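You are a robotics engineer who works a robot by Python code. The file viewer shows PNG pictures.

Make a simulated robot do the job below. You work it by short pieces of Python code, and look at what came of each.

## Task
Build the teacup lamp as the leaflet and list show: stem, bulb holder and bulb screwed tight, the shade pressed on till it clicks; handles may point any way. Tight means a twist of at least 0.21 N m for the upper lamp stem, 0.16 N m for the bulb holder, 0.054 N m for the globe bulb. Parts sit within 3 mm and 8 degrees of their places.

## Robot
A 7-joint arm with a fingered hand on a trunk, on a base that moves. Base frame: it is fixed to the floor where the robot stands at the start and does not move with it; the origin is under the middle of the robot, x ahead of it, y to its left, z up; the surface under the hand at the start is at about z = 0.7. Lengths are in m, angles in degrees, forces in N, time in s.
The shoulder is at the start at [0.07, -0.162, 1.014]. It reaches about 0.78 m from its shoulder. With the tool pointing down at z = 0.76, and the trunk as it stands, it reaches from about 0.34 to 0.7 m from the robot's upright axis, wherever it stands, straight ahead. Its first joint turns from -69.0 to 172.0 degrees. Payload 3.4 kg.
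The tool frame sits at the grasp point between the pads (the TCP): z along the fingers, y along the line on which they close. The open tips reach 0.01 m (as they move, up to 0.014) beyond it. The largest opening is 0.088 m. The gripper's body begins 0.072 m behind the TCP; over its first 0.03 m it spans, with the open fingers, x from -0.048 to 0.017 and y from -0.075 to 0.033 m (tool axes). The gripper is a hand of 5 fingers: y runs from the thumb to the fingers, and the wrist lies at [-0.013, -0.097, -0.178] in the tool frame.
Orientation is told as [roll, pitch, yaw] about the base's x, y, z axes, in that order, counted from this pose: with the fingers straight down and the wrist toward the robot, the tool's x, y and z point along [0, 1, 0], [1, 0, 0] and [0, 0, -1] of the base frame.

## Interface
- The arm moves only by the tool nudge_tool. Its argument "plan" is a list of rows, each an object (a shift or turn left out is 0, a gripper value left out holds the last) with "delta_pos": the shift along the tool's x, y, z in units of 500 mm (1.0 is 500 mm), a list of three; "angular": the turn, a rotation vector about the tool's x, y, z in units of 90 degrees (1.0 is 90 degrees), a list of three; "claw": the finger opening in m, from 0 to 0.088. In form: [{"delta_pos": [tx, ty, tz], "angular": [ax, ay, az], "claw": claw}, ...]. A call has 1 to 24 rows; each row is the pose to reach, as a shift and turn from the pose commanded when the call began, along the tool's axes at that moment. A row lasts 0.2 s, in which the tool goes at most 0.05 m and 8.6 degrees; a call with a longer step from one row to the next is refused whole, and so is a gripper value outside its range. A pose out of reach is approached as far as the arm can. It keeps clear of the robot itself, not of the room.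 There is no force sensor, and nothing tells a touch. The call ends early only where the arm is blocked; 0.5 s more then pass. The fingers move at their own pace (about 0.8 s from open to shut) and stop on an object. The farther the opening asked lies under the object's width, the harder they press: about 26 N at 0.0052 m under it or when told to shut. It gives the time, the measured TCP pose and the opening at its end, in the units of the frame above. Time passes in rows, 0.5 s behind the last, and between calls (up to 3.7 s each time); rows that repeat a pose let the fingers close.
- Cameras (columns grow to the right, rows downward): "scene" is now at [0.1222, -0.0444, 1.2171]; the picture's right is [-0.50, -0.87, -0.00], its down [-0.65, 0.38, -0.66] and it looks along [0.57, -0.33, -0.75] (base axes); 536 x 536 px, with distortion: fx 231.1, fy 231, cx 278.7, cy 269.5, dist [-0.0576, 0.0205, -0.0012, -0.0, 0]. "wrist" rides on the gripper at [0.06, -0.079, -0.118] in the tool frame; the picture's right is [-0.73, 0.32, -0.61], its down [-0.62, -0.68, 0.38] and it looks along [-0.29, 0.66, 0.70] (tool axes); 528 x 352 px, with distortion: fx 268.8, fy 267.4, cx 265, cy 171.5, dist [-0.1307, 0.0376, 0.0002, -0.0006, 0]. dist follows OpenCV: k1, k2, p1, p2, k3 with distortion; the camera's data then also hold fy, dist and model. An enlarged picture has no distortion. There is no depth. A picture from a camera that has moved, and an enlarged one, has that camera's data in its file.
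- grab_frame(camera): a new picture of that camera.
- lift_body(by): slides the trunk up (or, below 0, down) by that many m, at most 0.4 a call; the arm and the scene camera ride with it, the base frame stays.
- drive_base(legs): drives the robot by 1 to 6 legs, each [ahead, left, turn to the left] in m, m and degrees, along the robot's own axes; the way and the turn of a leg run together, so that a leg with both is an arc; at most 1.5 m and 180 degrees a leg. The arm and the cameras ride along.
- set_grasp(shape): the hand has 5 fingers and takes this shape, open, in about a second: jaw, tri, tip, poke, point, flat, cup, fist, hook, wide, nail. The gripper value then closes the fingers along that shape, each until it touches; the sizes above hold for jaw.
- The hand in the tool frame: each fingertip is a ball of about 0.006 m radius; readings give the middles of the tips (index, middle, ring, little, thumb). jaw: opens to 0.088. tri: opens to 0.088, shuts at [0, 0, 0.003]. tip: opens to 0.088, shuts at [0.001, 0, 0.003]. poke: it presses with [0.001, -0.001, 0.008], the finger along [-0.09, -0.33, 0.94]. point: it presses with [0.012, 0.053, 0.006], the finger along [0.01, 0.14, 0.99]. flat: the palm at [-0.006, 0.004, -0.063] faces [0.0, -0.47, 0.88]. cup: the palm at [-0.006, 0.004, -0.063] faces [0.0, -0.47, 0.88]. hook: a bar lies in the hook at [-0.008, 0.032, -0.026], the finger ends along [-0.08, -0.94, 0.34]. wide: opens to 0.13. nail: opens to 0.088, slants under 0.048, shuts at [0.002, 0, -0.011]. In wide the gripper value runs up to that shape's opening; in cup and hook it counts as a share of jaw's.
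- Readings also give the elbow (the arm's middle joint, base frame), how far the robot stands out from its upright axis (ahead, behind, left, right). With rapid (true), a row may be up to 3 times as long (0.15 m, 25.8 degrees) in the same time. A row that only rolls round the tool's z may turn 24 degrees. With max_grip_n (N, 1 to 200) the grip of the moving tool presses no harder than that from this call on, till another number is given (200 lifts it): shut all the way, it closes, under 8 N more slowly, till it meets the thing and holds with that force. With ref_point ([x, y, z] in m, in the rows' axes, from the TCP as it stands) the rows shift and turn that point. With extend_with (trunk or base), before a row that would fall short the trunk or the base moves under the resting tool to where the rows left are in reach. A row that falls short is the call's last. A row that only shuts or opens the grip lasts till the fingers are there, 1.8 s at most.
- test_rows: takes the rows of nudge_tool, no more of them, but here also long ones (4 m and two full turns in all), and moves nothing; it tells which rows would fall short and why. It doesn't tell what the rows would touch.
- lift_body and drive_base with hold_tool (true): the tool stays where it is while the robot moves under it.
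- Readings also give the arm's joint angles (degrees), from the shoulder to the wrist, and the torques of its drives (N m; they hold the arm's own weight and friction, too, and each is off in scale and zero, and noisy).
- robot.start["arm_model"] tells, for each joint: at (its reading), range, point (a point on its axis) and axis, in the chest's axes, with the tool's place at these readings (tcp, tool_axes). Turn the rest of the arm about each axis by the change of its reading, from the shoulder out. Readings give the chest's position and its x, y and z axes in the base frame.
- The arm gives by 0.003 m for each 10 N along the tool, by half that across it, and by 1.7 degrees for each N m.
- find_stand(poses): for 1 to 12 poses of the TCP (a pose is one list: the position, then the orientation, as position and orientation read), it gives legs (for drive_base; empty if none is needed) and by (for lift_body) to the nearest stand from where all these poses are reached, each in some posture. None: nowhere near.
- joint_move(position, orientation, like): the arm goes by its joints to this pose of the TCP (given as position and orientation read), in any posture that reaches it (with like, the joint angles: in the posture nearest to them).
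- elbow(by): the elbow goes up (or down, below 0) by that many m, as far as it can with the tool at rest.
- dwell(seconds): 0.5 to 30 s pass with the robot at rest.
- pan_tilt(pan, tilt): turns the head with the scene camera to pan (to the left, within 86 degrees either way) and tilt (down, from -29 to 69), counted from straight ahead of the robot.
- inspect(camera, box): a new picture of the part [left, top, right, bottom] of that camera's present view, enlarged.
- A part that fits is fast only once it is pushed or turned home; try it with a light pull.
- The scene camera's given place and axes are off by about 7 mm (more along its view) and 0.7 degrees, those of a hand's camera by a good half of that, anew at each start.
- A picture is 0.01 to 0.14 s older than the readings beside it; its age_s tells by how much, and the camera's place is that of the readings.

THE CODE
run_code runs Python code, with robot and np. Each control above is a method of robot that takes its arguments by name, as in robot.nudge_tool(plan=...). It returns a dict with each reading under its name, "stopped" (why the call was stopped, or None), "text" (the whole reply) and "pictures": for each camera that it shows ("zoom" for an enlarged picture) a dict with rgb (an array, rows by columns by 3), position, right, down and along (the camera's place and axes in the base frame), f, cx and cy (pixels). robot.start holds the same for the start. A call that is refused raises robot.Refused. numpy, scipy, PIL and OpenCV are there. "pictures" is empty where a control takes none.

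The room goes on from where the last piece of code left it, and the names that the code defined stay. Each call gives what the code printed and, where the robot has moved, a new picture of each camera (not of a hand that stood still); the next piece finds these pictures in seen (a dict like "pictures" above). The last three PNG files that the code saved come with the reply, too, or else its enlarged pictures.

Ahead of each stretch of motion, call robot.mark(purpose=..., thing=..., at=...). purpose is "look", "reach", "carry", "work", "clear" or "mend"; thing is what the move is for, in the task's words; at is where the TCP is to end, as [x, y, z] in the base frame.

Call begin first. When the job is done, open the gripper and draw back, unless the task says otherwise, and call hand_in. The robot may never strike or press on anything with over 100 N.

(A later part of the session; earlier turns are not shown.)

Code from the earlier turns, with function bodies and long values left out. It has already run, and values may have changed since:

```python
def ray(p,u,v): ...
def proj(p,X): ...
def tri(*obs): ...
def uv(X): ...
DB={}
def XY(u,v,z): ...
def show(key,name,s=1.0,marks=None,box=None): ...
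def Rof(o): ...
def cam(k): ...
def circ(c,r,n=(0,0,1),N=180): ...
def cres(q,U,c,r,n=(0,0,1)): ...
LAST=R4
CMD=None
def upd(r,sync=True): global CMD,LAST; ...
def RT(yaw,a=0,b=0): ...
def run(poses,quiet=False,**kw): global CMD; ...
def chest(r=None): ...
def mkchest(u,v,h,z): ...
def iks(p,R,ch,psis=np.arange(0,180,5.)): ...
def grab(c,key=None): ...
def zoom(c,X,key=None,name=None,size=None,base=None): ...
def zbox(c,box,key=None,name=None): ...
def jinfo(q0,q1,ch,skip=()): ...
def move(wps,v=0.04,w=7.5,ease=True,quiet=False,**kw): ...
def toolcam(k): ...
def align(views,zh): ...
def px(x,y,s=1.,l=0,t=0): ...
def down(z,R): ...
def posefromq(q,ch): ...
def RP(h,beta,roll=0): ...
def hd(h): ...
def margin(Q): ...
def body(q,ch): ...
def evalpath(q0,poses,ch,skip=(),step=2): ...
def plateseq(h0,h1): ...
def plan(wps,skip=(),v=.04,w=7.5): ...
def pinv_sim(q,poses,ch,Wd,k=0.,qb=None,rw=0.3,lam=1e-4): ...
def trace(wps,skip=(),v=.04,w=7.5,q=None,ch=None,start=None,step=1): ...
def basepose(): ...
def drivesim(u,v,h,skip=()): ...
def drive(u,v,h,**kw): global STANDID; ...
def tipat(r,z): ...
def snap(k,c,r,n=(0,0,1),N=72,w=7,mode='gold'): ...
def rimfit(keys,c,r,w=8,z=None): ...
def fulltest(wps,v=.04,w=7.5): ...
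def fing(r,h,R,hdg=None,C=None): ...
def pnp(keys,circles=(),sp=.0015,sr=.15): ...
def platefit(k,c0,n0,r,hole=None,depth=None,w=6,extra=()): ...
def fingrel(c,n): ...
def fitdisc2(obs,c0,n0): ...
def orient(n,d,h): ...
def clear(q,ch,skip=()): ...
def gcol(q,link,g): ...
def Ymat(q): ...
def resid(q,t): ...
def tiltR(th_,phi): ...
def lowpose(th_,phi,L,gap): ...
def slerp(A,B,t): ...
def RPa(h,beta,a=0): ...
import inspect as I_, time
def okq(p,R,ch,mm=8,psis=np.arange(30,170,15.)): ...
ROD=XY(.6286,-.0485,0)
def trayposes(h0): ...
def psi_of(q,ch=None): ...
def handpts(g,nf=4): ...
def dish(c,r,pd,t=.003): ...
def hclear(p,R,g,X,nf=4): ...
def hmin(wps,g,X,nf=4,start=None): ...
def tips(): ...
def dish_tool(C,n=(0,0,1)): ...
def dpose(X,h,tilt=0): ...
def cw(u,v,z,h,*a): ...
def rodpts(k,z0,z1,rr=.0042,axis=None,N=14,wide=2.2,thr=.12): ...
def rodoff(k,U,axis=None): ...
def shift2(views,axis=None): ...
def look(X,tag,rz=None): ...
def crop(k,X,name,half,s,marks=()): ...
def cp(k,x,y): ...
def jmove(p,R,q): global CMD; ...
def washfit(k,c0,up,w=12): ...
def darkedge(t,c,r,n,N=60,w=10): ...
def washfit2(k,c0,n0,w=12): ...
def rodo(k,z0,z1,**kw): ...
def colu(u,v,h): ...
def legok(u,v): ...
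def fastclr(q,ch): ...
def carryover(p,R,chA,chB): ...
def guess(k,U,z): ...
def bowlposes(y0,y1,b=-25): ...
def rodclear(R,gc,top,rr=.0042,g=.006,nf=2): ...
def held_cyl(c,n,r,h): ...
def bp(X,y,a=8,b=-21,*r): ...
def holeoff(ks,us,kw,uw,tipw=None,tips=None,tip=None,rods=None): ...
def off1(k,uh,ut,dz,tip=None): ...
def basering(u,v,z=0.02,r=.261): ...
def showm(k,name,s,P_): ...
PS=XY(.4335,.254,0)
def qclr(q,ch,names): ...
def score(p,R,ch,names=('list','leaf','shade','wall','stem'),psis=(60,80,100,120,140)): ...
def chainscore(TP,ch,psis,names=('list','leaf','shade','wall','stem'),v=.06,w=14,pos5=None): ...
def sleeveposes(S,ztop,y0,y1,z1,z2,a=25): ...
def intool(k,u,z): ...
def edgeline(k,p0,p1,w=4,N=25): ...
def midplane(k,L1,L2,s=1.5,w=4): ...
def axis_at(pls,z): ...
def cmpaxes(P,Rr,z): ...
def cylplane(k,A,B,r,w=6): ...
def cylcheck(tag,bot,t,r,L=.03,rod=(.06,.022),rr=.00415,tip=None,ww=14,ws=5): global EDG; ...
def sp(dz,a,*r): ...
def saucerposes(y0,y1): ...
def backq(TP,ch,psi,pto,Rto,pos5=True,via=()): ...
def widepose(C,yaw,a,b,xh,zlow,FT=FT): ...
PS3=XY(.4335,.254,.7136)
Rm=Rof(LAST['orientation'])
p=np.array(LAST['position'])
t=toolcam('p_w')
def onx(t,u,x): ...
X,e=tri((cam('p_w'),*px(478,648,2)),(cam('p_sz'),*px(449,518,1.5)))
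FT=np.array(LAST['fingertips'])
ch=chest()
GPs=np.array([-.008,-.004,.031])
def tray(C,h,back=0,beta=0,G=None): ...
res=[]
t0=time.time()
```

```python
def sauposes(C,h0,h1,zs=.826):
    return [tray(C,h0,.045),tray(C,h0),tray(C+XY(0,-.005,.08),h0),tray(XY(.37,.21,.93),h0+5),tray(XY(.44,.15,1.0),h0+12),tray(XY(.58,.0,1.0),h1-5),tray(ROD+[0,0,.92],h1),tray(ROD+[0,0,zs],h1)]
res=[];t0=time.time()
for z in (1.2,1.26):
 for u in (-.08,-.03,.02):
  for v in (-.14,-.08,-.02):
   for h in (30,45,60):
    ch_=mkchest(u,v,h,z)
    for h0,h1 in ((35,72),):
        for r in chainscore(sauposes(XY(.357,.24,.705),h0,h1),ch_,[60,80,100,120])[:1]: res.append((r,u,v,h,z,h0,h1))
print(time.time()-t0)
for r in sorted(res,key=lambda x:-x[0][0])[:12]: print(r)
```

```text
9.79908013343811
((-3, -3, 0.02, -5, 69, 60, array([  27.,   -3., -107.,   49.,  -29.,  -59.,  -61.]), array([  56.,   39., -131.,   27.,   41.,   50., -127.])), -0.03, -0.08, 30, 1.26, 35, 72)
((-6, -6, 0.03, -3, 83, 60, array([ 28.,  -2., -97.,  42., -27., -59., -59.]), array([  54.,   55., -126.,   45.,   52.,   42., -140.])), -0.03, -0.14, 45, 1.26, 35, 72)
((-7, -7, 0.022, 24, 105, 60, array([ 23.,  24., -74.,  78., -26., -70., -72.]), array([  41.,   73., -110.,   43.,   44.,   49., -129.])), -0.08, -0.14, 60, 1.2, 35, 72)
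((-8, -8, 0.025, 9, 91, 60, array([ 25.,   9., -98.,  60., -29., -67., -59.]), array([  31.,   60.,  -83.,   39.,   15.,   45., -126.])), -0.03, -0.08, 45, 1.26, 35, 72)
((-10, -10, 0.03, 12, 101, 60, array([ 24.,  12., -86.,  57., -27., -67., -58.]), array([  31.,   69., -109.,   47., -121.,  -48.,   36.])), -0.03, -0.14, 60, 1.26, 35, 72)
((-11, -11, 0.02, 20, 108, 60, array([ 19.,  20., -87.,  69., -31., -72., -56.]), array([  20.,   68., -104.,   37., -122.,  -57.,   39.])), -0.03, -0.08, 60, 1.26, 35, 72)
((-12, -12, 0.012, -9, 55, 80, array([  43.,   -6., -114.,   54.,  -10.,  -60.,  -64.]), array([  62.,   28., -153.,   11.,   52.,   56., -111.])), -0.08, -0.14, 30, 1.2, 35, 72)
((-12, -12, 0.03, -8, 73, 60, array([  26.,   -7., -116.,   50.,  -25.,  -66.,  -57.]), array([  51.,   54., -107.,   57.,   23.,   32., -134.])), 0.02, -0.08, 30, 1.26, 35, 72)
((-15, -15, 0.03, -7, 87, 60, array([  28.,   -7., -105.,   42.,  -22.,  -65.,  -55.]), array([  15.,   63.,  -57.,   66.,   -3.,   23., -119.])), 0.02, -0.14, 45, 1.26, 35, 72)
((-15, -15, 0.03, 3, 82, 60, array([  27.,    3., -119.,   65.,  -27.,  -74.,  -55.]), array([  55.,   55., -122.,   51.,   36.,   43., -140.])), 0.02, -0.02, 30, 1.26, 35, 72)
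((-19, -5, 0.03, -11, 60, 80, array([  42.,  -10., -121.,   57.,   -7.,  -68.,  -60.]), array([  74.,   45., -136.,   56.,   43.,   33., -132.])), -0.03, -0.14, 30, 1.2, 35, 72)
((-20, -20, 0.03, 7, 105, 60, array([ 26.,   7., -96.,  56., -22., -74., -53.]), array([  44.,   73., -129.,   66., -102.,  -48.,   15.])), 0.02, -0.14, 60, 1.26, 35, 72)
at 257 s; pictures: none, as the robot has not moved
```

```python
res=[];t0=time.time()
for u in (-.14,-.08,-.02):
  for v in (.12,.2,.28,.36):
   for h in (20,35,50,65):
    ch_=mkchest(u,v,h,1.266)
    for h0 in (5,20,32):
        TP=sauposes(XY(.357,.25,.705),h0,70)[:3]+[tray(XY(.35,.22,.88),h0+10)]
        for r in chainscore(TP,ch_,[60,90,120])[:1]: res.append((r,u,v,h,h0))
print(time.time()-t0)
for r in sorted(res,key=lambda x:-x[0][0])[:14]: print(r)
```

```text
11.42744255065918
((36, 38, 0.1, 44, 76, 120, array([  -4.,   46.,  -57.,   67., -103.,  -25.,  -22.]), array([-17.,  76., -38., 106., -73., -13., -47.])), -0.14, 0.36, 20, 32)
((32, 32, 0.1, 35, 70, 90, array([ -4.,  37., -51.,  72., -83., -20., -53.]), array([  7.,  70., -61., 112., -34., -23., -86.])), -0.14, 0.28, 20, 32)
((32, 32, 0.115, 34, 71, 90, array([-15.,  34., -34.,  73., -84., -20., -53.]), array([-20.,  71., -35., 112., -40., -26., -77.])), -0.14, 0.36, 20, 20)
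((30, 30, 0.1, 32, 60, 90, array([ 17.,  34., -85.,  71., -57., -39., -58.]), array([ 34.,  60., -90., 114., -26., -38., -87.])), -0.14, 0.2, 20, 32)
((30, 30, 0.1, 42, 78, 120, array([-15.,  42., -46.,  74., -83., -31., -41.]), array([-29.,  78., -38., 114., -59., -34., -54.])), -0.14, 0.28, 35, 32)
((27, 27, 0.1, 19, 45, 90, array([  31.,   22., -108.,   66.,  -40.,  -49.,  -54.]), array([  54.,   45., -111.,  111.,  -21.,  -51.,  -79.])), -0.14, 0.12, 20, 32)
((27, 27, 0.1, 36, 70, 90, array([ -7.,  37., -52.,  75., -66., -35., -60.]), array([ -7.,  70., -52., 117., -36., -38., -80.])), -0.14, 0.2, 35, 32)
((27, 27, 0.115, 36, 67, 90, array([  6.,  37., -73.,  75., -57., -43., -58.]), array([ 15.,  67., -73., 117., -31., -42., -82.])), -0.14, 0.28, 20, 20)
((26, 26, 0.1, 32, 62, 90, array([ 18.,  33., -89.,  72., -46., -52., -55.]), array([ 32.,  62., -90., 117., -27., -52., -79.])), -0.14, 0.12, 35, 32)
((26, 26, 0.1, 40, 77, 120, array([-20.,  40., -43.,  77., -69., -42., -48.]), array([-38.,  77., -35., 118., -52., -49., -54.])), -0.14, 0.2, 50, 32)
((26, 26, 0.132, 37, 70, 90, array([ -0.,  37., -64.,  76., -53., -50., -57.]), array([  1.,  70., -61., 118., -33., -51., -73.])), -0.14, 0.36, 20, 5)
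((25, 25, 0.115, 32, 67, 90, array([-20.,  32., -33.,  77., -70., -34., -60.]), array([-36.,  67., -25., 119., -41., -41., -75.])), -0.14, 0.28, 35, 20)
((25, 25, 0.115, 40, 75, 120, array([-17.,  40., -49.,  78., -80., -35., -50.]), array([-25.,  75., -43., 119., -54., -37., -66.])), -0.08, 0.36, 20, 20)
((24, 24, 0.1, 37, 70, 90, array([ -5.,  37., -57.,  76., -55., -48., -57.]), array([ -9.,  70., -53., 120., -35., -53., -72.])), -0.14, 0.12, 50, 32)
at 257 s; pictures: none, as the robot has not moved
```

```python
GTh=np.array([0,-.031,.002]);Rd=RT(10,0,18);H=PS+[0,0,.7035]
w1=[(H+[0,0,.018]-Rd@GTh,Rd,.05,.015)]
w2=[(H+[0,0,.0015]-Rd@GTh,Rd),(XY(.357,.25,.705)-Rd@GTh,Rd)]
p0=CMD[0]+[0,0,.022]
trace([(p0,CMD[1])]+w1+w2,step=2);print(fulltest([(p0,CMD[1])]+w1+w2))
robot.mark(purpose='reach',thing='pink saucer',at=[float(x) for x in w2[0][0]])
run([(p0,slerp(CMD[1],Rd,.3),.1)],quiet=True)
upd(robot.set_grasp(shape='tri'),False)
move(w1)
grab('wrist','d_w');grab('scene','d_s');G=tips();print([uv(f).round(4) for f in G[[0,1,4]]])
c_,r_=rimfit(['d_w'],PS3,.0556,w=8,z=.7136)
show('d_w','a.png',2,marks=np.vstack([proj(cam('d_w'),circ(c_,r_,N=36)),proj(cam('d_w'),H),proj(cam('d_w'),G[4])]))
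```

```text
[0.438 0.261 0.736] [  49.   32. -110.   86.   -6.  -52.  122.] [(0.038, 'list', 'wrist'), (0.044, 'shade', 'tips')]
[0.456 0.26  0.732] [  46.   27. -110.   80.  -13.  -63.  124.] [(0.036, 'shade', 'tips'), (0.045, 'list', 'palm2')]
[0.422 0.257 0.716] [  42.   25. -111.   80.  -19.  -71.  126.] [(0.05, 'list', 'palm2'), (0.066, 'shade', 'tips')]
[0.385 0.255 0.716] [  39.   25. -112.   85.  -21.  -77.  127.] [(0.056, 'list', 'palm2'), (0.101, 'shade', 'tips')]
every row is in reach
t 259.6 stop None pos [0.5202 0.0928 0.7348] uv [0.4603 0.2595 0.7348] ori [0.1, -18.1, -9.4] grip 0.0504 tri
  q [45.9, 25.9, -110.7, 79.5, -15.2, -67.5, 124.1] tq [8.51, 0.94, 2.96, 1.08, -0.57, -0.46, 0.02] elbow uv [0.3231 0.0335 1.0601] base [0.0396, 0.1879, 1.7] chest z 1.2654
  meas-cmd mm [-1.4  1.   1.8] deg [ 0.08 -0.11 -0.07]
[array([0.4892, 0.2715, 0.7411]), array([0.4918, 0.2566, 0.7408]), array([0.4311, 0.2551, 0.7215])]
{'d_w': 18} [0.4339 0.2549 0.7136] 0.0562 5e-05
at 260 s; pictures: scene, wrist, a.png
```

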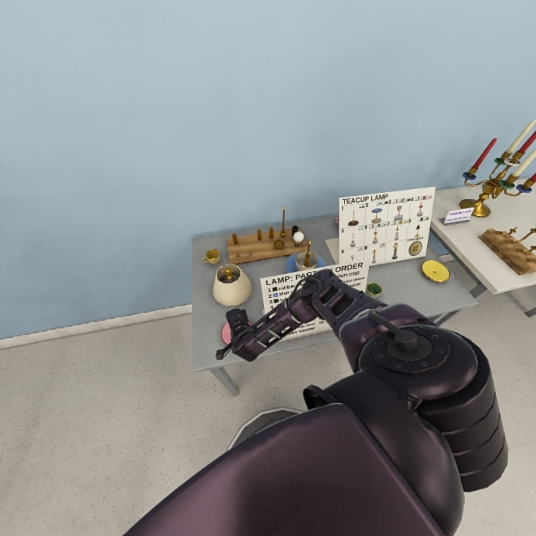

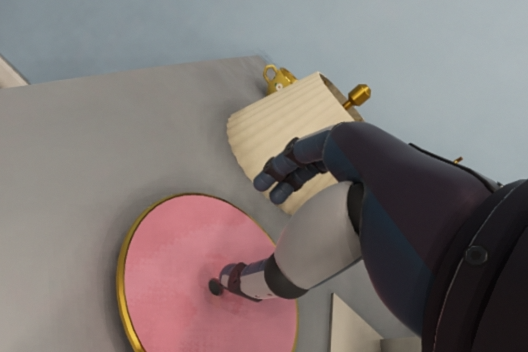

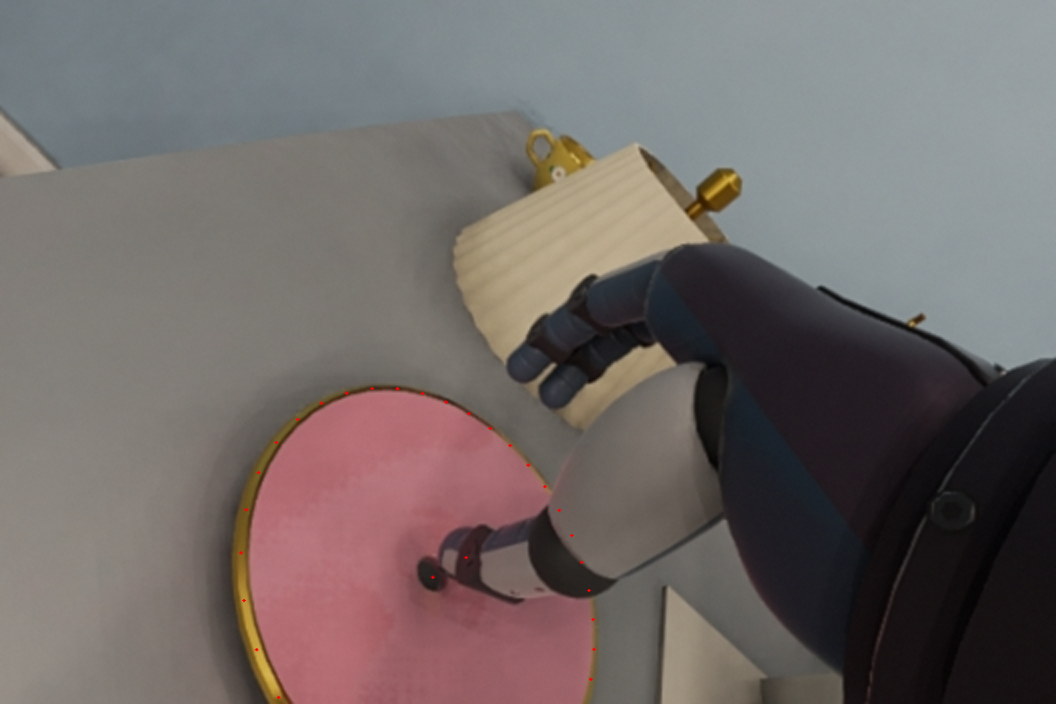

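```python
Rd2=RT(10,0,14);off=XY(.003,0,0)
w2=[(H+off+[0,0,.0012]-Rd@GTh,Rd,None,.008),(XY(.361,.25,.7047)-Rd2@GTh,Rd2,None,.014)]
robot.mark(purpose='work',thing='pink saucer',at=[float(x) for x in w2[-1][0]])
move(w2[:1]);print(uv(tips()[4]))
move(w2[1:])
grab('wrist','d_w');grab('scene','d_s');G=tips();print([uv(f).round(4) for f in G[[0,1,4]]])
c_,r_=rimfit(['d_w'],np.r_[G[4][:2],.7136],.056,w=12,z=.7136)
show('d_w','a.png',2,marks=np.vstack([proj(cam('d_w'),circ(c_,r_,N=36)),proj(cam('d_w'),np.array([XY(.341,v,.6995) for v in np.arange(.3,.42,.02)]))]))
```

```text
t 261.1 stop None pos [0.5227 0.091  0.7199] uv [0.4632 0.2586 0.7199] ori [0.2, -18.1, -9.4] grip 0.0486 tri
  q [44.3, 24.3, -110.3, 74.3, -16.4, -64.3, 125.5] tq [7.22, 2.19, 1.44, 1.07, 0.23, 0.03, -0.16] elbow uv [0.3161 0.0412 1.0488] base [0.0396, 0.1879, 1.7] chest z 1.2658
  meas-cmd mm [-1.7  0.2  3.7] deg [ 0.17 -0.13 -0.04]
[0.4351 0.2538 0.7087]
t 263.1 stop None pos [0.4511 0.1131 0.718 ] uv [0.3884 0.2558 0.718 ] ori [0.1, -14.1, -9.4] grip 0.0505 tri
  q [40.6, 25.7, -111.2, 86.3, -15.9, -74.6, 123.8] tq [4.1, 0.58, 0.74, 2.21, 0.37, 0.15, -0.07] elbow uv [0.3003 0.0301 1.0402] base [0.0396, 0.1879, 1.7] chest z 1.2668
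  meas-cmd mm [-1.4  1.2  3.9] deg [ 0.08 -0.11 -0.08]
[array([0.4177, 0.2679, 0.7222]), array([0.4202, 0.253 , 0.7218]), array([0.3577, 0.251 , 0.7082])]
{'d_w': 20} [0.3579 0.2499 0.7136] 0.057 7e-05
at 263 s; pictures: scene, wrist, a.png
```

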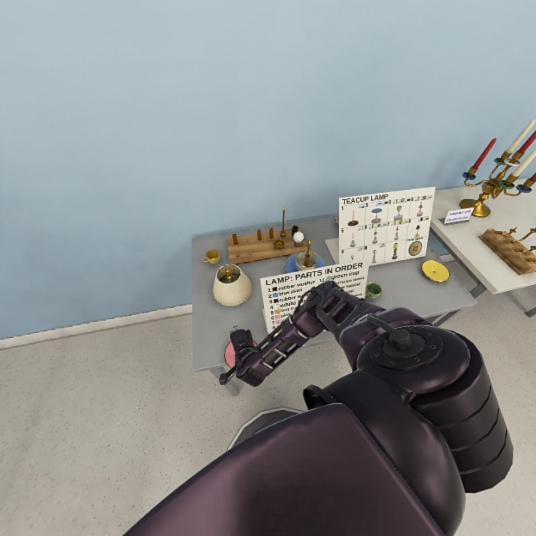

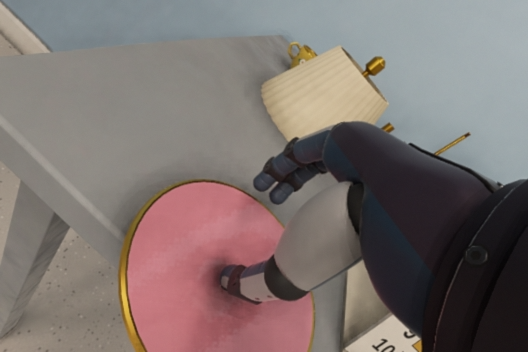

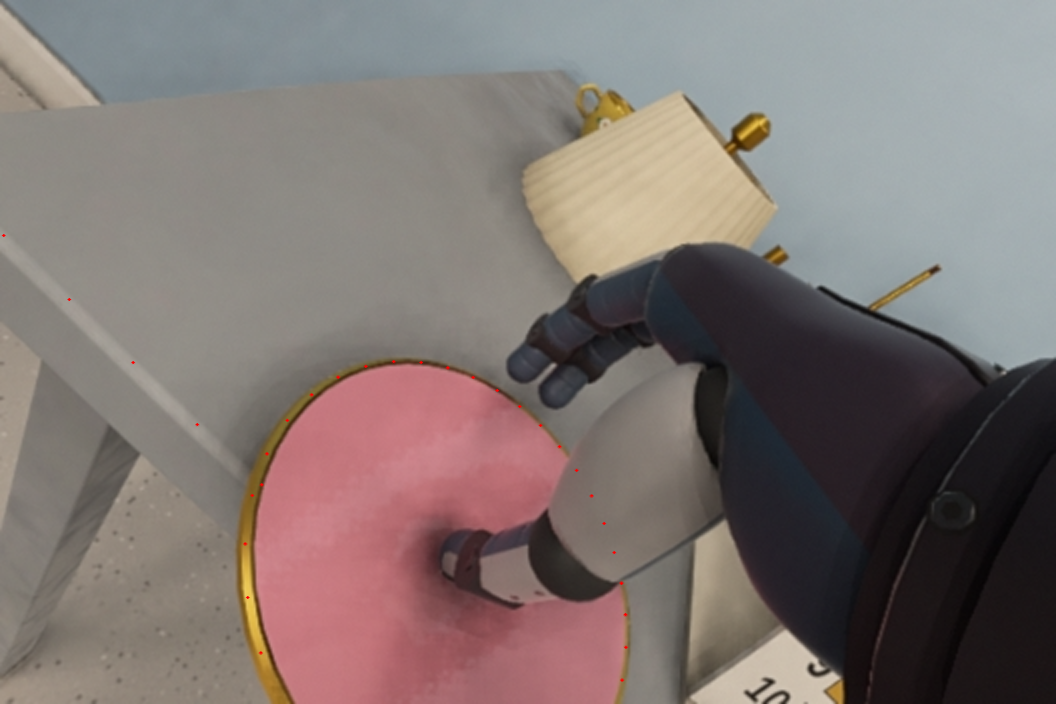

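```python
US,VS,HS=-.14,.22,21
p0=CMD[0]+XY(-.003,0,0)
robot.mark(purpose='reach',thing='pink saucer',at=[float(x) for x in XY(.327,.238,.709)])
move([(p0,Rd2,None,.006),(p0+XY(.002,0,.025),Rd2,None,.012),(p0+XY(.012,0,.075),RT(12,0,2),None,.03)],quiet=True)
grab('wrist','d_w');PE2,r_=rimfit(['d_w'],XY(.355,.25,.7136),.056,w=8,z=.7136)
c,l=drivesim(US,VS,HS);assert c>.025 and l>.02
drive(US,VS,HS)
grab('scene','e_s');zoom('scene',PE2,'e_sz',base=DB['e_s'],size=80);show('e_sz','a.png',1.5,marks=proj(cam('e_sz'),circ(PE2,.0557,N=24)))
ch=chest();q1=np.array(LAST['joint angles']);PLX=dish(np.r_[PE2[:2],.7035],.056,.012)
Rg=RP(22,0);ppre=np.r_[PE2[:2],.7085]-Rg@np.array([0,0,.034])-.042*Rg[:,2]
for dz in (0,.03):
  for ps_,q,m in iks(ppre+[0,0,dz],Rg,ch,[70,90,110.]):
    if q[1]<90: print(dz,ps_,q.round(),jinfo(q1,q,ch),[round(hclear(*posefromq(q1+(q-q1)*s,ch),.05,PLX,2),3) for s in np.linspace(0,1,9)])
```

```text
{'d_w': 26} [0.3519 0.2512 0.7136] 0.0557 0.0001
drive clearance (0.062, 'list', 'palm2') legs 0.173
t 266.4 stop None pos [0.3568 0.1738 0.7899] uv [0.2793 0.282  0.7899] ori [0.1, -1.8, -7.3] grip 0.0518 tri
  q [52.5, 34.3, -108.2, 104.7, 4.9, -73.7, 110.1] tq [8.14, 2.03, 3.0, 2.6, -0.4, -0.12, 0.01] elbow uv [0.2232 0.0277 1.0941] base [-0.0675, 0.2544, 1.6] chest z 1.2656
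  meas-cmd mm [0. 0. 0.] deg [0. 0. 0.]
  base uv [-0.1474  0.2184  0.    ] 20.900000000000002
0 70 [ 10.  31. -75.  76. -50. -47. -67.] (np.float64(0.027), np.float64(0.709), np.float64(0.122), (0.094, 'list', 'tips')) [0.065, 0.051, 0.035, 0.02, 0.006, -0.005, -0.004, 0.013, 0.022]
0 70 [ 10.  31. -75.  76. 130.  47. 113.] (np.float64(0.2), np.float64(0.708), np.float64(0.554), (0.099, 'list', 'tips')) [0.065, 0.064, 0.104, 0.139, 0.152, 0.137, 0.098, 0.041, 0.022]
0 90 [ 23.  32. -99.  76. -42. -57. -56.] (np.float64(0.027), np.float64(0.709), np.float64(0.123), (0.086, 'list', 'tips')) [0.065, 0.047, 0.029, 0.014, 0.0, -0.002, 0.002, 0.018, 0.022]
0 90 [ 23.  32. -99.  76. 138.  57. 124.] (np.float64(0.201), np.float64(0.708), np.float64(0.545), (0.099, 'list', 'tips')) [0.065, 0.063, 0.104, 0.139, 0.152, 0.139, 0.103, 0.045, 0.022]
0 110.0 [  35.   28. -121.   76.  -33.  -65.  -44.] (np.float64(0.025), np.float64(0.709), np.float64(0.127), (0.086, 'list', 'tips')) [0.065, 0.043, 0.024, 0.007, -0.005, -0.006, 0.009, 0.021, 0.022]
0 110.0 [  35.   28. -121.   76.  147.   65.  136.] (np.float64(0.213), np.float64(0.708), np.float64(0.552), (0.099, 'list', 'tips')) [0.065, 0.066, 0.111, 0.148, 0.163, 0.15, 0.116, 0.055, 0.022]
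0.03 70 [ 10.  35. -75.  86. -45. -51. -74.] (np.float64(0.018), np.float64(0.739), np.float64(0.096), (0.099, 'list', 'tips')) [0.065, 0.052, 0.04, 0.027, 0.015, 0.006, -0.001, -0.002, 0.011]
0.03 70 [ 10.  35. -75.  86. 135.  51. 106.] (np.float64(0.211), np.float64(0.738), np.float64(0.587), (0.099, 'list', 'tips')) [0.065, 0.071, 0.118, 0.156, 0.171, 0.155, 0.113, 0.052, 0.011]
0.03 90 [ 25.  36. -99.  86. -39. -61. -61.] (np.float64(0.02), np.float64(0.739), np.float64(0.102), (0.095, 'list', 'tips')) [0.065, 0.049, 0.035, 0.022, 0.012, 0.003, -0.004, -0.004, 0.011]
0.03 90 [ 25.  36. -99.  86. 141.  61. 119.] (np.float64(0.209), np.float64(0.738), np.float64(0.572), (0.099, 'list', 'tips')) [0.065, 0.069, 0.115, 0.154, 0.168, 0.153, 0.113, 0.051, 0.011]
0.03 110.0 [  39.   31. -123.   86.  -31.  -69.  -47.] (np.float64(0.02), np.float64(0.739), np.float64(0.109), (0.095, 'list', 'tips')) [0.065, 0.047, 0.032, 0.018, 0.007, -0.0, -0.0, -0.001, 0.011]
0.03 110.0 [  39.   31. -123.   86.  149.   69.  133.] (np.float64(0.218), np.float64(0.738), np.float64(0.575), (0.099, 'list', 'tips')) [0.065, 0.072, 0.12, 0.161, 0.176, 0.161, 0.122, 0.054, 0.011]
at 266 s; pictures: scene, wrist, a.png
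```

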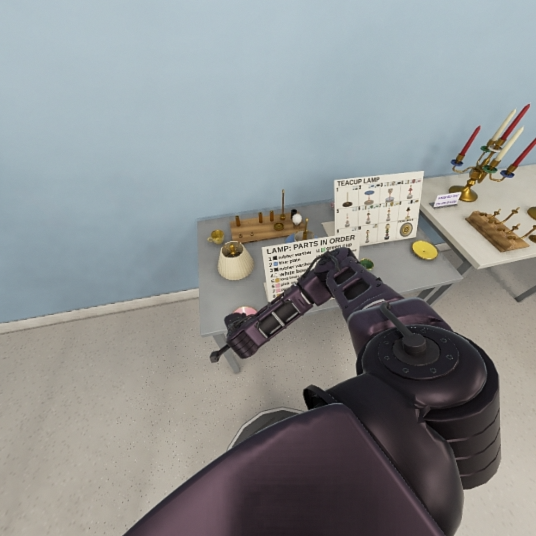

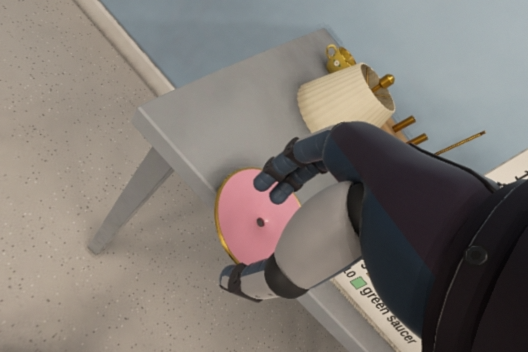

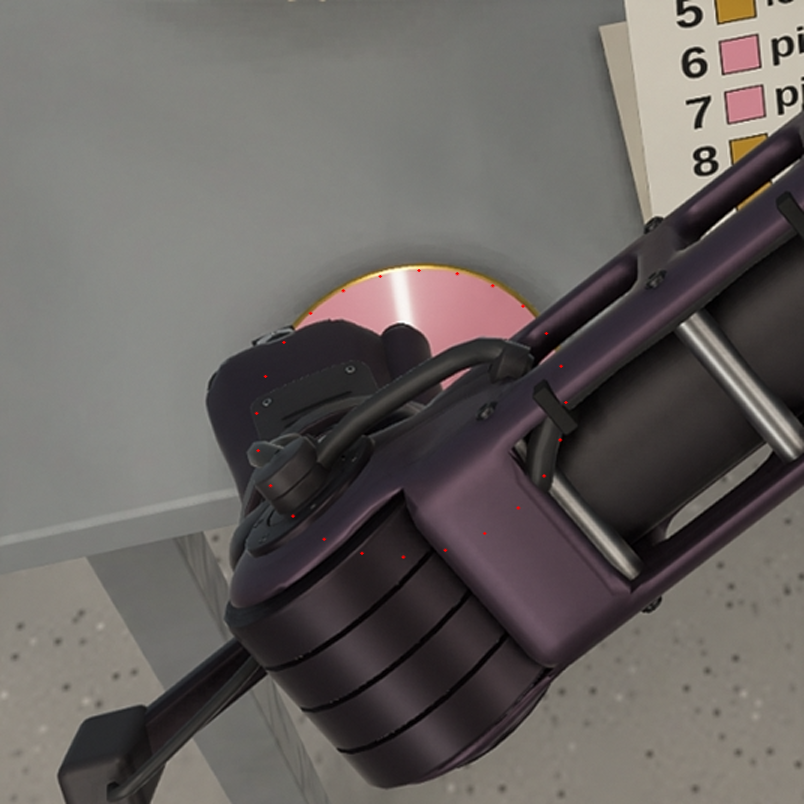

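```python
for bk,dz in ((.025,.02),(.035,.02),(.03,.04)):
  pj=ppre-bk*Rg[:,2]+[0,0,dz]
  for ps_,q,m in iks(pj,Rg,ch,[80,90.]):
    if q[1]<90 and q[4]<0: print(bk,dz,ps_,q.round(),jinfo(q1,q,ch),[round(hclear(*posefromq(q1+(q-q1)*s,ch),.04,PLX,2),3) for s in np.linspace(0,1,9)])
```

```text
0.025 0.02 80 [ 15.  36. -89.  86. -46. -58. -64.] (np.float64(0.024), np.float64(0.729), np.float64(0.115), (0.104, 'list', 'tips')) [0.064, 0.049, 0.033, 0.019, 0.008, 0.003, 0.004, 0.016, 0.036]
0.025 0.02 90.0 [  23.   36. -101.   86.  -42.  -63.  -58.] (np.float64(0.027), np.float64(0.729), np.float64(0.119), (0.102, 'list', 'tips')) [0.064, 0.047, 0.031, 0.017, 0.007, 0.005, 0.005, 0.017, 0.036]
0.035 0.02 80 [ 15.  37. -89.  86. -46. -59. -63.] (np.float64(0.026), np.float64(0.729), np.float64(0.12), (0.107, 'list', 'tips')) [0.064, 0.048, 0.032, 0.019, 0.009, 0.009, 0.011, 0.025, 0.045]
0.035 0.02 90.0 [  22.   36. -102.   86.  -42.  -64.  -57.] (np.float64(0.029), np.float64(0.729), np.float64(0.125), (0.105, 'list', 'tips')) [0.064, 0.047, 0.03, 0.016, 0.008, 0.008, 0.012, 0.026, 0.045]
0.03 0.04 80 [ 15.  39. -89.  92. -44. -60. -67.] (np.float64(0.022), np.float64(0.749), np.float64(0.107), (0.113, 'list', 'tips')) [0.064, 0.05, 0.037, 0.025, 0.018, 0.016, 0.019, 0.025, 0.039]
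0.03 0.04 90.0 [  24.   38. -102.   92.  -40.  -66.  -61.] (np.float64(0.025), np.float64(0.749), np.float64(0.113), (0.11, 'list', 'tips')) [0.064, 0.049, 0.035, 0.024, 0.017, 0.016, 0.019, 0.026, 0.039]
at 266 s; pictures: none, as the robot has not moved
```

```python
pj=ppre-.035*Rg[:,2]+[0,0,.055];q=[s for s in iks(pj,Rg,ch,[88.]) if s[1][1]<90 and s[1][4]<0][0][1]
print([round(hclear(*posefromq(q1+(q-q1)*s,ch),.055,PLX,2),3) for s in np.linspace(0,1,9)])
jmove(pj,Rg,q)
move([(ppre-.012*Rg[:,2]+[0,0,.012],Rg,.034,.03),(ppre+.006*Rg[:,2],Rg,.034,.012)])
grab('wrist','e_w');grab('scene','e_s');zoom('scene',PE2,'e_sz',base=DB['e_s'],size=80)
PE3,r_=rimfit(['e_w','e_sz'],PE2,.056,w=8,z=.7136)
G=tips();print([uv(f).round(4) for f in G])
show('e_w','a.png',2,marks=proj(cam('e_w'),circ(PE3,.056,N=36)));show('e_sz','b.png',1.5,marks=proj(cam('e_sz'),circ(PE3,.056,N=24)))
```

```text
[0.065, 0.051, 0.037, 0.027, 0.021, 0.021, 0.025, 0.033, 0.045]
t 269.7 stop None pos [0.3033 0.1158 0.764 ] uv [0.248  0.2095 0.764 ] ori [142.0, 89.9, -35.3] grip 0.0518 tri
  q [21.3, 40.2, -97.5, 96.5, -40.7, -65.9, -64.7] tq [3.85, 4.17, 1.26, 2.7, -0.58, -0.29, -0.01] elbow uv [ 0.1237 -0.0409  1.031 ] base [-0.0676, 0.2545, 1.6] chest z 1.2661
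  meas-cmd mm [-0.9  0.3  0.5] deg [-0.06 -0.08  0.  ]
t 271.3 stop None pos [0.3456 0.1181 0.708 ] uv [0.2871 0.2257 0.708 ] ori [-175.7, 89.9, 6.8] grip 0.0329 tri
  q [22.3, 30.8, -96.0, 74.3, -43.0, -54.7, -56.6] tq [5.53, 2.88, 1.4, 2.43, -0.29, -0.28, -0.08] elbow uv [0.1214 0.0058 1.0076] base [-0.0676, 0.2545, 1.6] chest z 1.2661
  meas-cmd mm [ 0.4  0.7 -0.5] deg [ 0.01 -0.1  -0.2 ]
{'e_w': 13, 'e_sz': 70} [0.3533 0.2505 0.7136] 0.0557 0.00038
[array([0.2937, 0.2205, 0.6858]), array([0.2872, 0.2345, 0.685 ]), array([0.2369, 0.2287, 0.7139]), array([0.2279, 0.2346, 0.7152]), array([0.2898, 0.2268, 0.7323])]
at 271 s; pictures: scene, wrist, a.png, b.png
```

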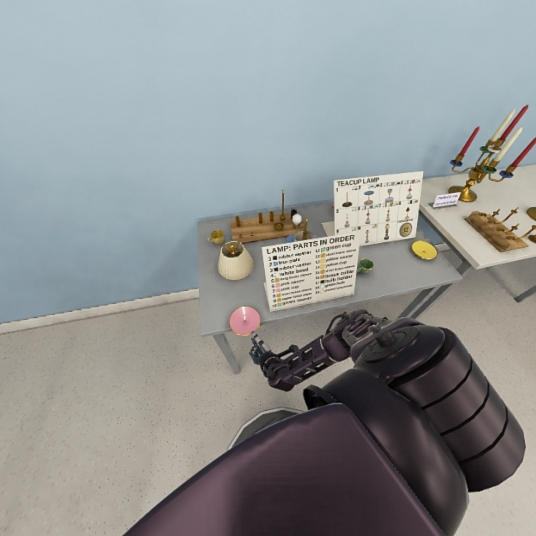

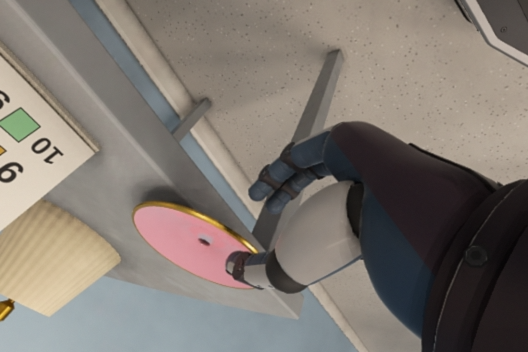

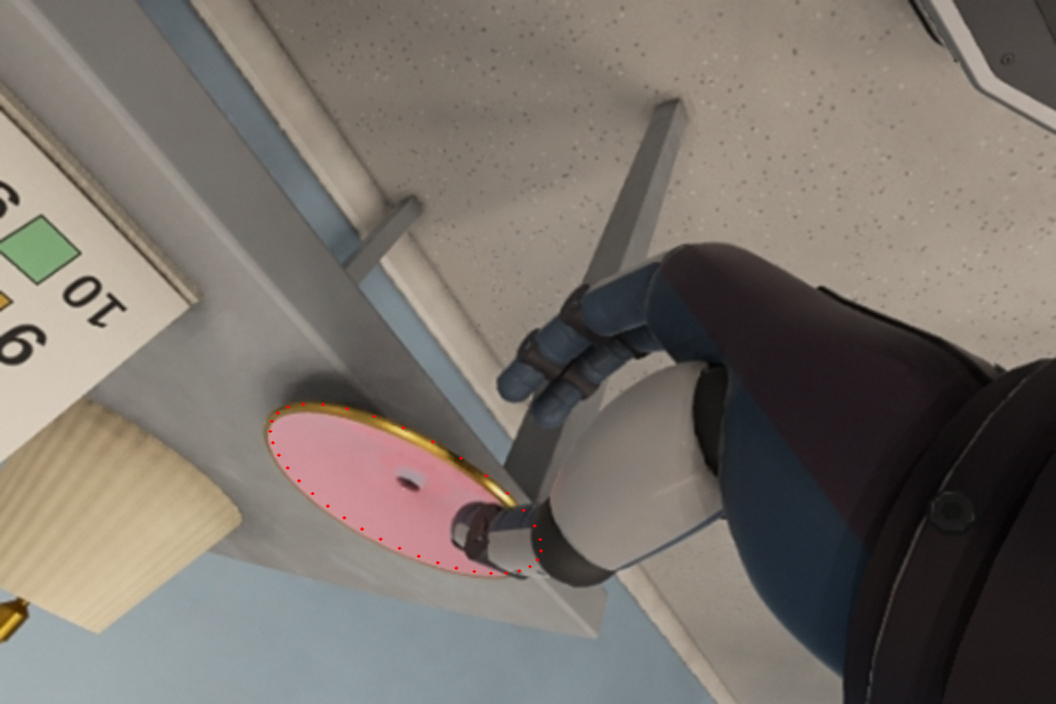

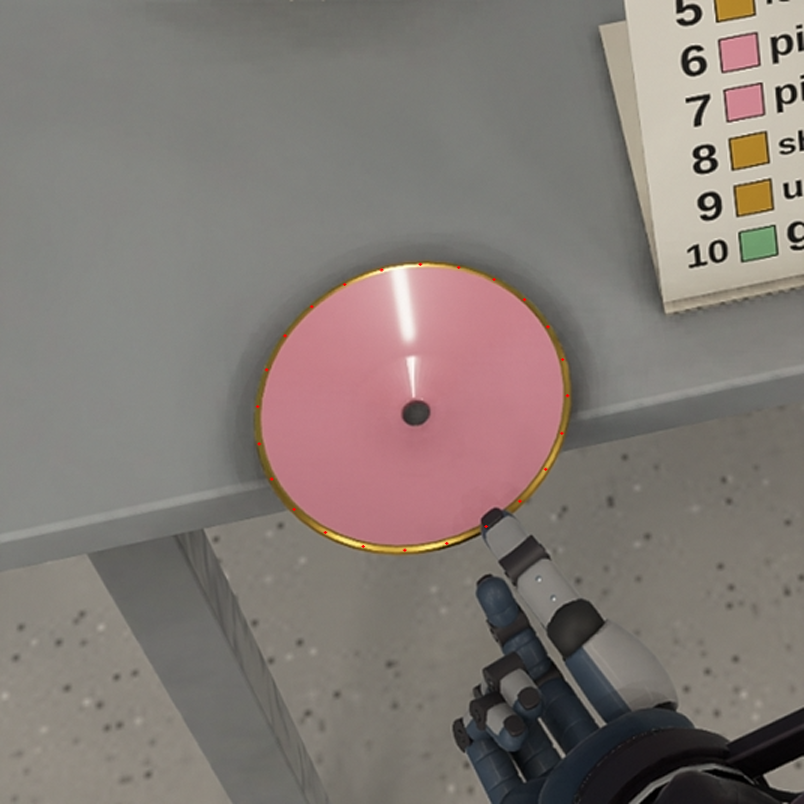

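```python
pg=np.r_[PE3[:2],.7068]-Rg@np.array([0,0,.0325])
move([(pg,Rg,.034,.01)]);G=tips();print([uv(f).round(4) for f in G[[0,1,4]]])
assert uv(G[0])[0]<.3325
run([(pg,Rg,0.0)],max_grip_n=6);print(np.array(LAST['fingertips'])[[0,1,4]])
grab('wrist','g_w');grab('scene','g_s');zoom('scene',PE3,'g_sz',base=DB['g_s'],size=80)
c0,n0=dish_tool(PE3);cT,nT=platefit('g_w',c0,n0,.056,w=8);fingrel(cT,nT)
show('g_w','a.png',2,marks=proj(toolcam('g_w'),circ(cT,.056,nT,N=36)));show('g_sz','b.png',1.5,marks=proj(cam('g_sz'),circ(PE3,.056,N=24)))
```

```text
t 272.8 stop None pos [0.3842 0.1203 0.7057] uv [0.3228 0.2405 0.7057] ori [-149.6, 89.9, 32.9] grip 0.0331 tri
  q [25.4, 28.4, -94.7, 68.4, -40.9, -49.5, -56.8] tq [6.37, 2.17, 1.79, 1.44, -0.32, -0.35, -0.09] elbow uv [0.1337 0.0209 1.0086] base [-0.0676, 0.2545, 1.6] chest z 1.2661
  meas-cmd mm [ 0.5  2.1 -1.1] deg [ 0.05 -0.08 -0.2 ]
[array([0.3294, 0.2354, 0.6835]), array([0.3229, 0.2494, 0.6827]), array([0.3255, 0.2417, 0.73  ])]
t 274.6 stop None pos [0.384  0.1202 0.7054] uv [0.3227 0.2404 0.7054] ori [-70.8, 90.0, 111.7] grip 0.001 tri
  q [25.4, 28.4, -94.7, 68.4, -40.8, -49.5, -56.9] tq [6.89, 2.53, 1.98, 2.06, -0.54, -0.5, -0.07] elbow uv [0.1337 0.0209 1.0086] base [-0.0676, 0.2545, 1.6] chest z 1.2661
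  meas-cmd mm [ 0.3  2.  -1.4] deg [ 0.  -0.  -0.2]
[[ 0.0074  0.0065  0.0044]
 [-0.0071  0.0071  0.0031]
 [ 0.     -0.0075  0.0029]]
dish in tool [-0.0009 -0.0119  0.0341] [-0.0187 -0.9983 -0.0548] [35] rms 0.36
r 0.0317 above rim plane -0.0169
r 0.0327 above rim plane -0.0172
r 0.0314 above rim plane -0.0027
at 275 s; pictures: scene, wrist, a.png, b.png
```

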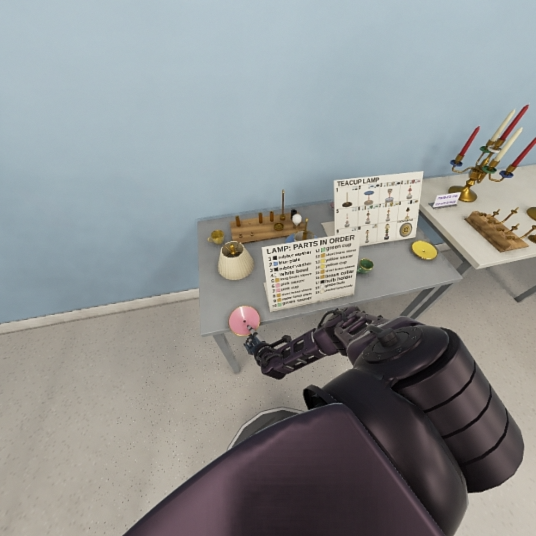

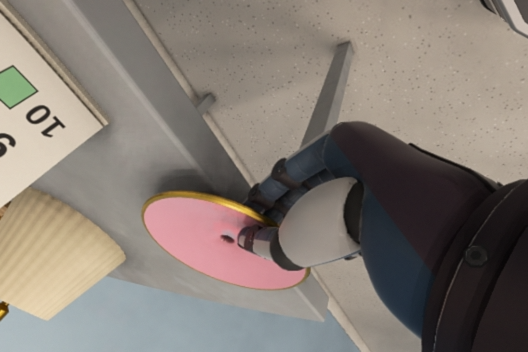

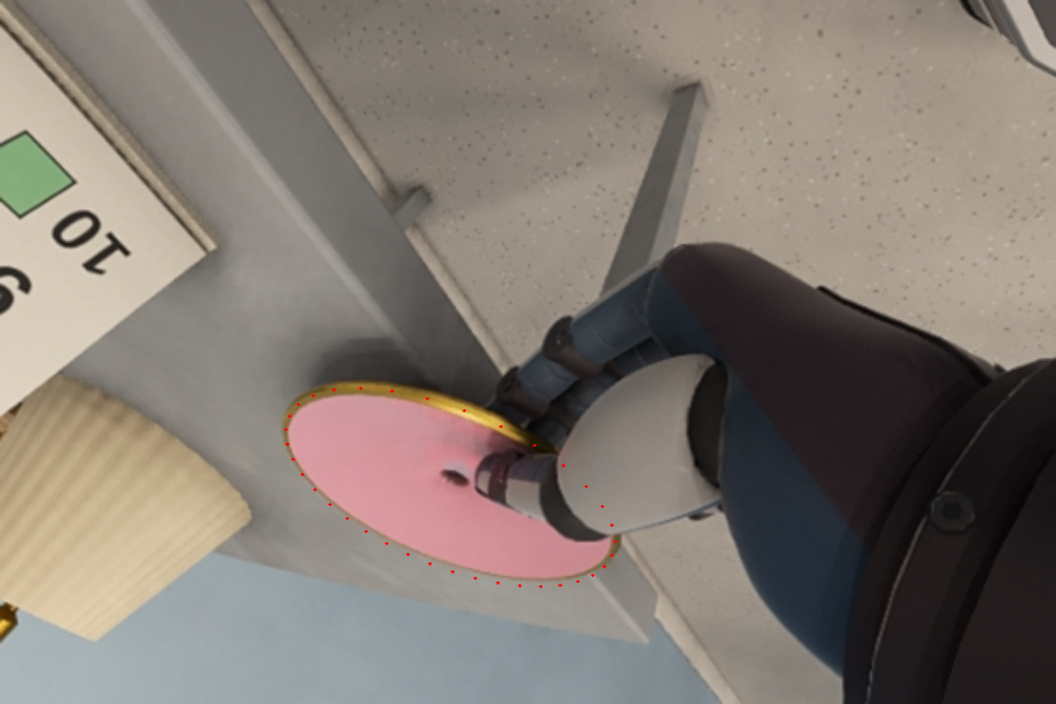

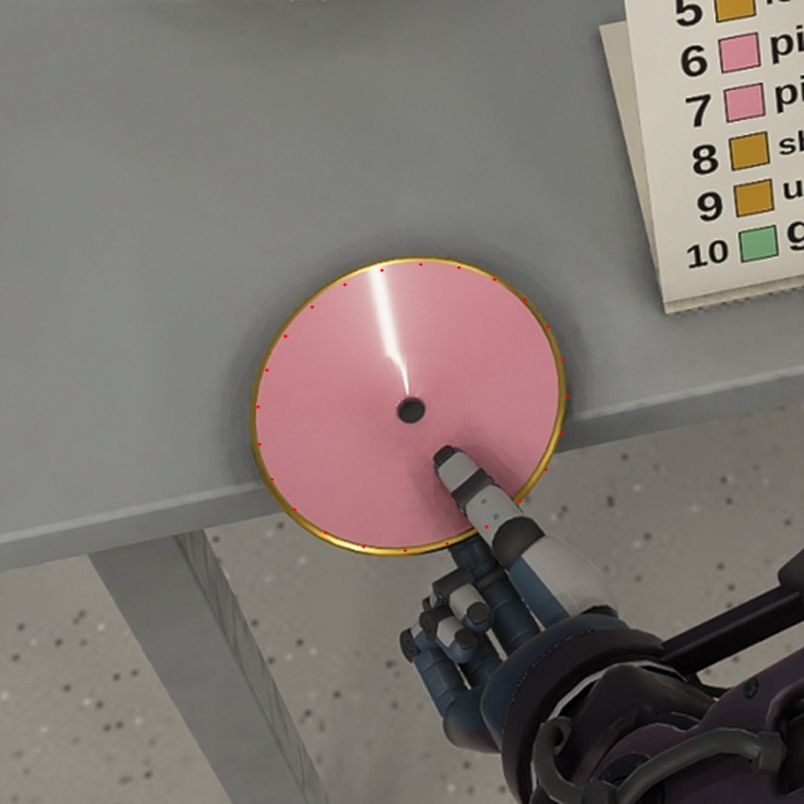

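```python
robot.mark(purpose='carry',thing='pink saucer',at=[float(x) for x in tray(ROD+[0,0,.827],70)[0]])
move([(pg+[0,0,.035],Rg,0.0,.012)]);print(np.array(LAST['fingertips'])[[0,1,4]])
grab('wrist','g_w');grab('scene','g_s');zoom('scene',PE3+[0,0,.035],'g_sz',base=DB['g_s'],size=80)
def dishfit(kw,ks,c0,n0,r,ww=8,ws=10):
    """rim of a held dish from the wrist and a scene picture; result in the tool frame"""
    p,Rm=np.array(LAST['position']),Rof(LAST['orientation']);c,n=p+Rm@np.array(c0,float),Rm@np.array(n0,float)
    for it in range(4):
        O=[(k,snap(k,c,r,n,N=90,w=w if it<2 else w*.6),r) for k,w in ((kw,ww),(ks,ws))];O=[o for o in O if len(o[1])]
        if it: O=[(k,U[np.abs(cres(cam(k),U,c,r,n))<.001],r) for k,U,r in O];O=[o for o in O if len(o[1])]
        c,n,e=fitdisc2(O,c,n)
    print('dish',uv(c).round(4),'normal uv',uv(n).round(3),[len(o[1]) for o in O],round(e,5),'tool',(Rm.T@(c-p)).round(4),(Rm.T@n).round(3))
    show(kw,'a.png',2,marks=proj(cam(kw),circ(c,r,n,N=36)));show(ks,'b.png',1.5,marks=proj(cam(ks),circ(c,r,n,N=24)));return Rm.T@(c-p),Rm.T@n
cT,nT=dishfit('g_w','g_sz',cT,nT,.056)
PC0=XY(.873,-.3224,0)
def cupposes(y0,y1,b=-21):
    return [(c+.027*hd(y),RT(y,2,b)) for c,y in ((PC0+[0,0,.733],y0),(XY(.873,-.32,.80),y0),(XY(.865,-.16,.93),(y0+y1)/2),(XY(.72,-.07,.955),y1),(ROD+[0,0,.945],y1),(ROD+[0,0,.86],y1))]
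res=[];t0=time.time()
for u,v,h in ((.30,-.22,37),(.26,-.22,37),(.26,-.28,50),(.22,-.22,37),(.26,-.15,37),(.22,-.28,55),(.28,-.15,20),(.22,-.15,25)):
  for z in (1.2,1.266):
    ch_=mkchest(u,v,h,z)
    a=max((min(score(*tray(ROD+[0,0,zz],hh),ch_,psis=(60,90,120))[0] for zz in (.83,.915)),hh) for hh in (60,72,85))
    b=chainscore(cupposes(160,135),ch_,[120,135,150],pos5=True)[:1]
    print(u,v,h,z,np.round(a),b[0][:6] if b else None)
```

```text
t 276.0 stop None pos [0.3833 0.1194 0.7426] uv [0.3223 0.2394 0.7426] ori [-15.6, 90.0, 166.9] grip 0.0017 tri
  q [27.1, 34.0, -94.1, 81.1, -35.7, -53.9, -64.1] tq [6.86, 3.37, 2.21, 2.57, -0.64, -0.43, -0.09] elbow uv [ 0.1463 -0.0053  1.0242] base [-0.0676, 0.2545, 1.6] chest z 1.2661
  meas-cmd mm [-0.4  1.2  0.8] deg [ 0.  -0.  -0.2]
[[ 0.0066  0.0066  0.0031]
 [-0.0071  0.0071  0.0031]
 [ 0.0003 -0.0059  0.0023]]
dish [0.353  0.2491 0.7535] normal uv [-0.03   0.011  0.999] [25, 86] 0.0003 tool [ 0.0024 -0.0109  0.0322] [-0.022 -0.999 -0.024]
0.3 -0.22 37 1.2 [ 4. 85.] (8, 8, 0.033, 19, 64, 135)
0.3 -0.22 37 1.266 [12. 72.] (14, 14, 0.03, 21, 58, 135)
0.26 -0.22 37 1.2 [ 8. 85.] (8, 8, 0.016, 22, 59, 135)
0.26 -0.22 37 1.266 [16. 72.] None
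0.26 -0.28 50 1.2 [ 8. 85.] (10, 10, 0.024, 38, 71, 135)
0.26 -0.28 50 1.266 [16. 72.] (9, 16, 0.016, 36, 65, 135)
0.22 -0.22 37 1.2 [ 9. 72.] None
0.22 -0.22 37 1.266 [21. 72.] None
0.26 -0.15 37 1.2 [ 8. 85.] (7, 8, 0.011, 43, 68, 135)
0.26 -0.15 37 1.266 [15. 72.] None
0.22 -0.28 55 1.2 [ 8. 85.] (2, 3, 0.004, 50, 73, 135)
0.22 -0.28 55 1.266 [19. 72.] None
0.28 -0.15 20 1.2 [ 8. 85.] (0, 6, 0.001, 20, 47, 120)
0.28 -0.15 20 1.266 [16. 72.] None
0.22 -0.15 25 1.2 [11. 72.] None
0.22 -0.15 25 1.266 [23. 72.] None
at 276 s; pictures: scene, wrist, a.png, b.png
```

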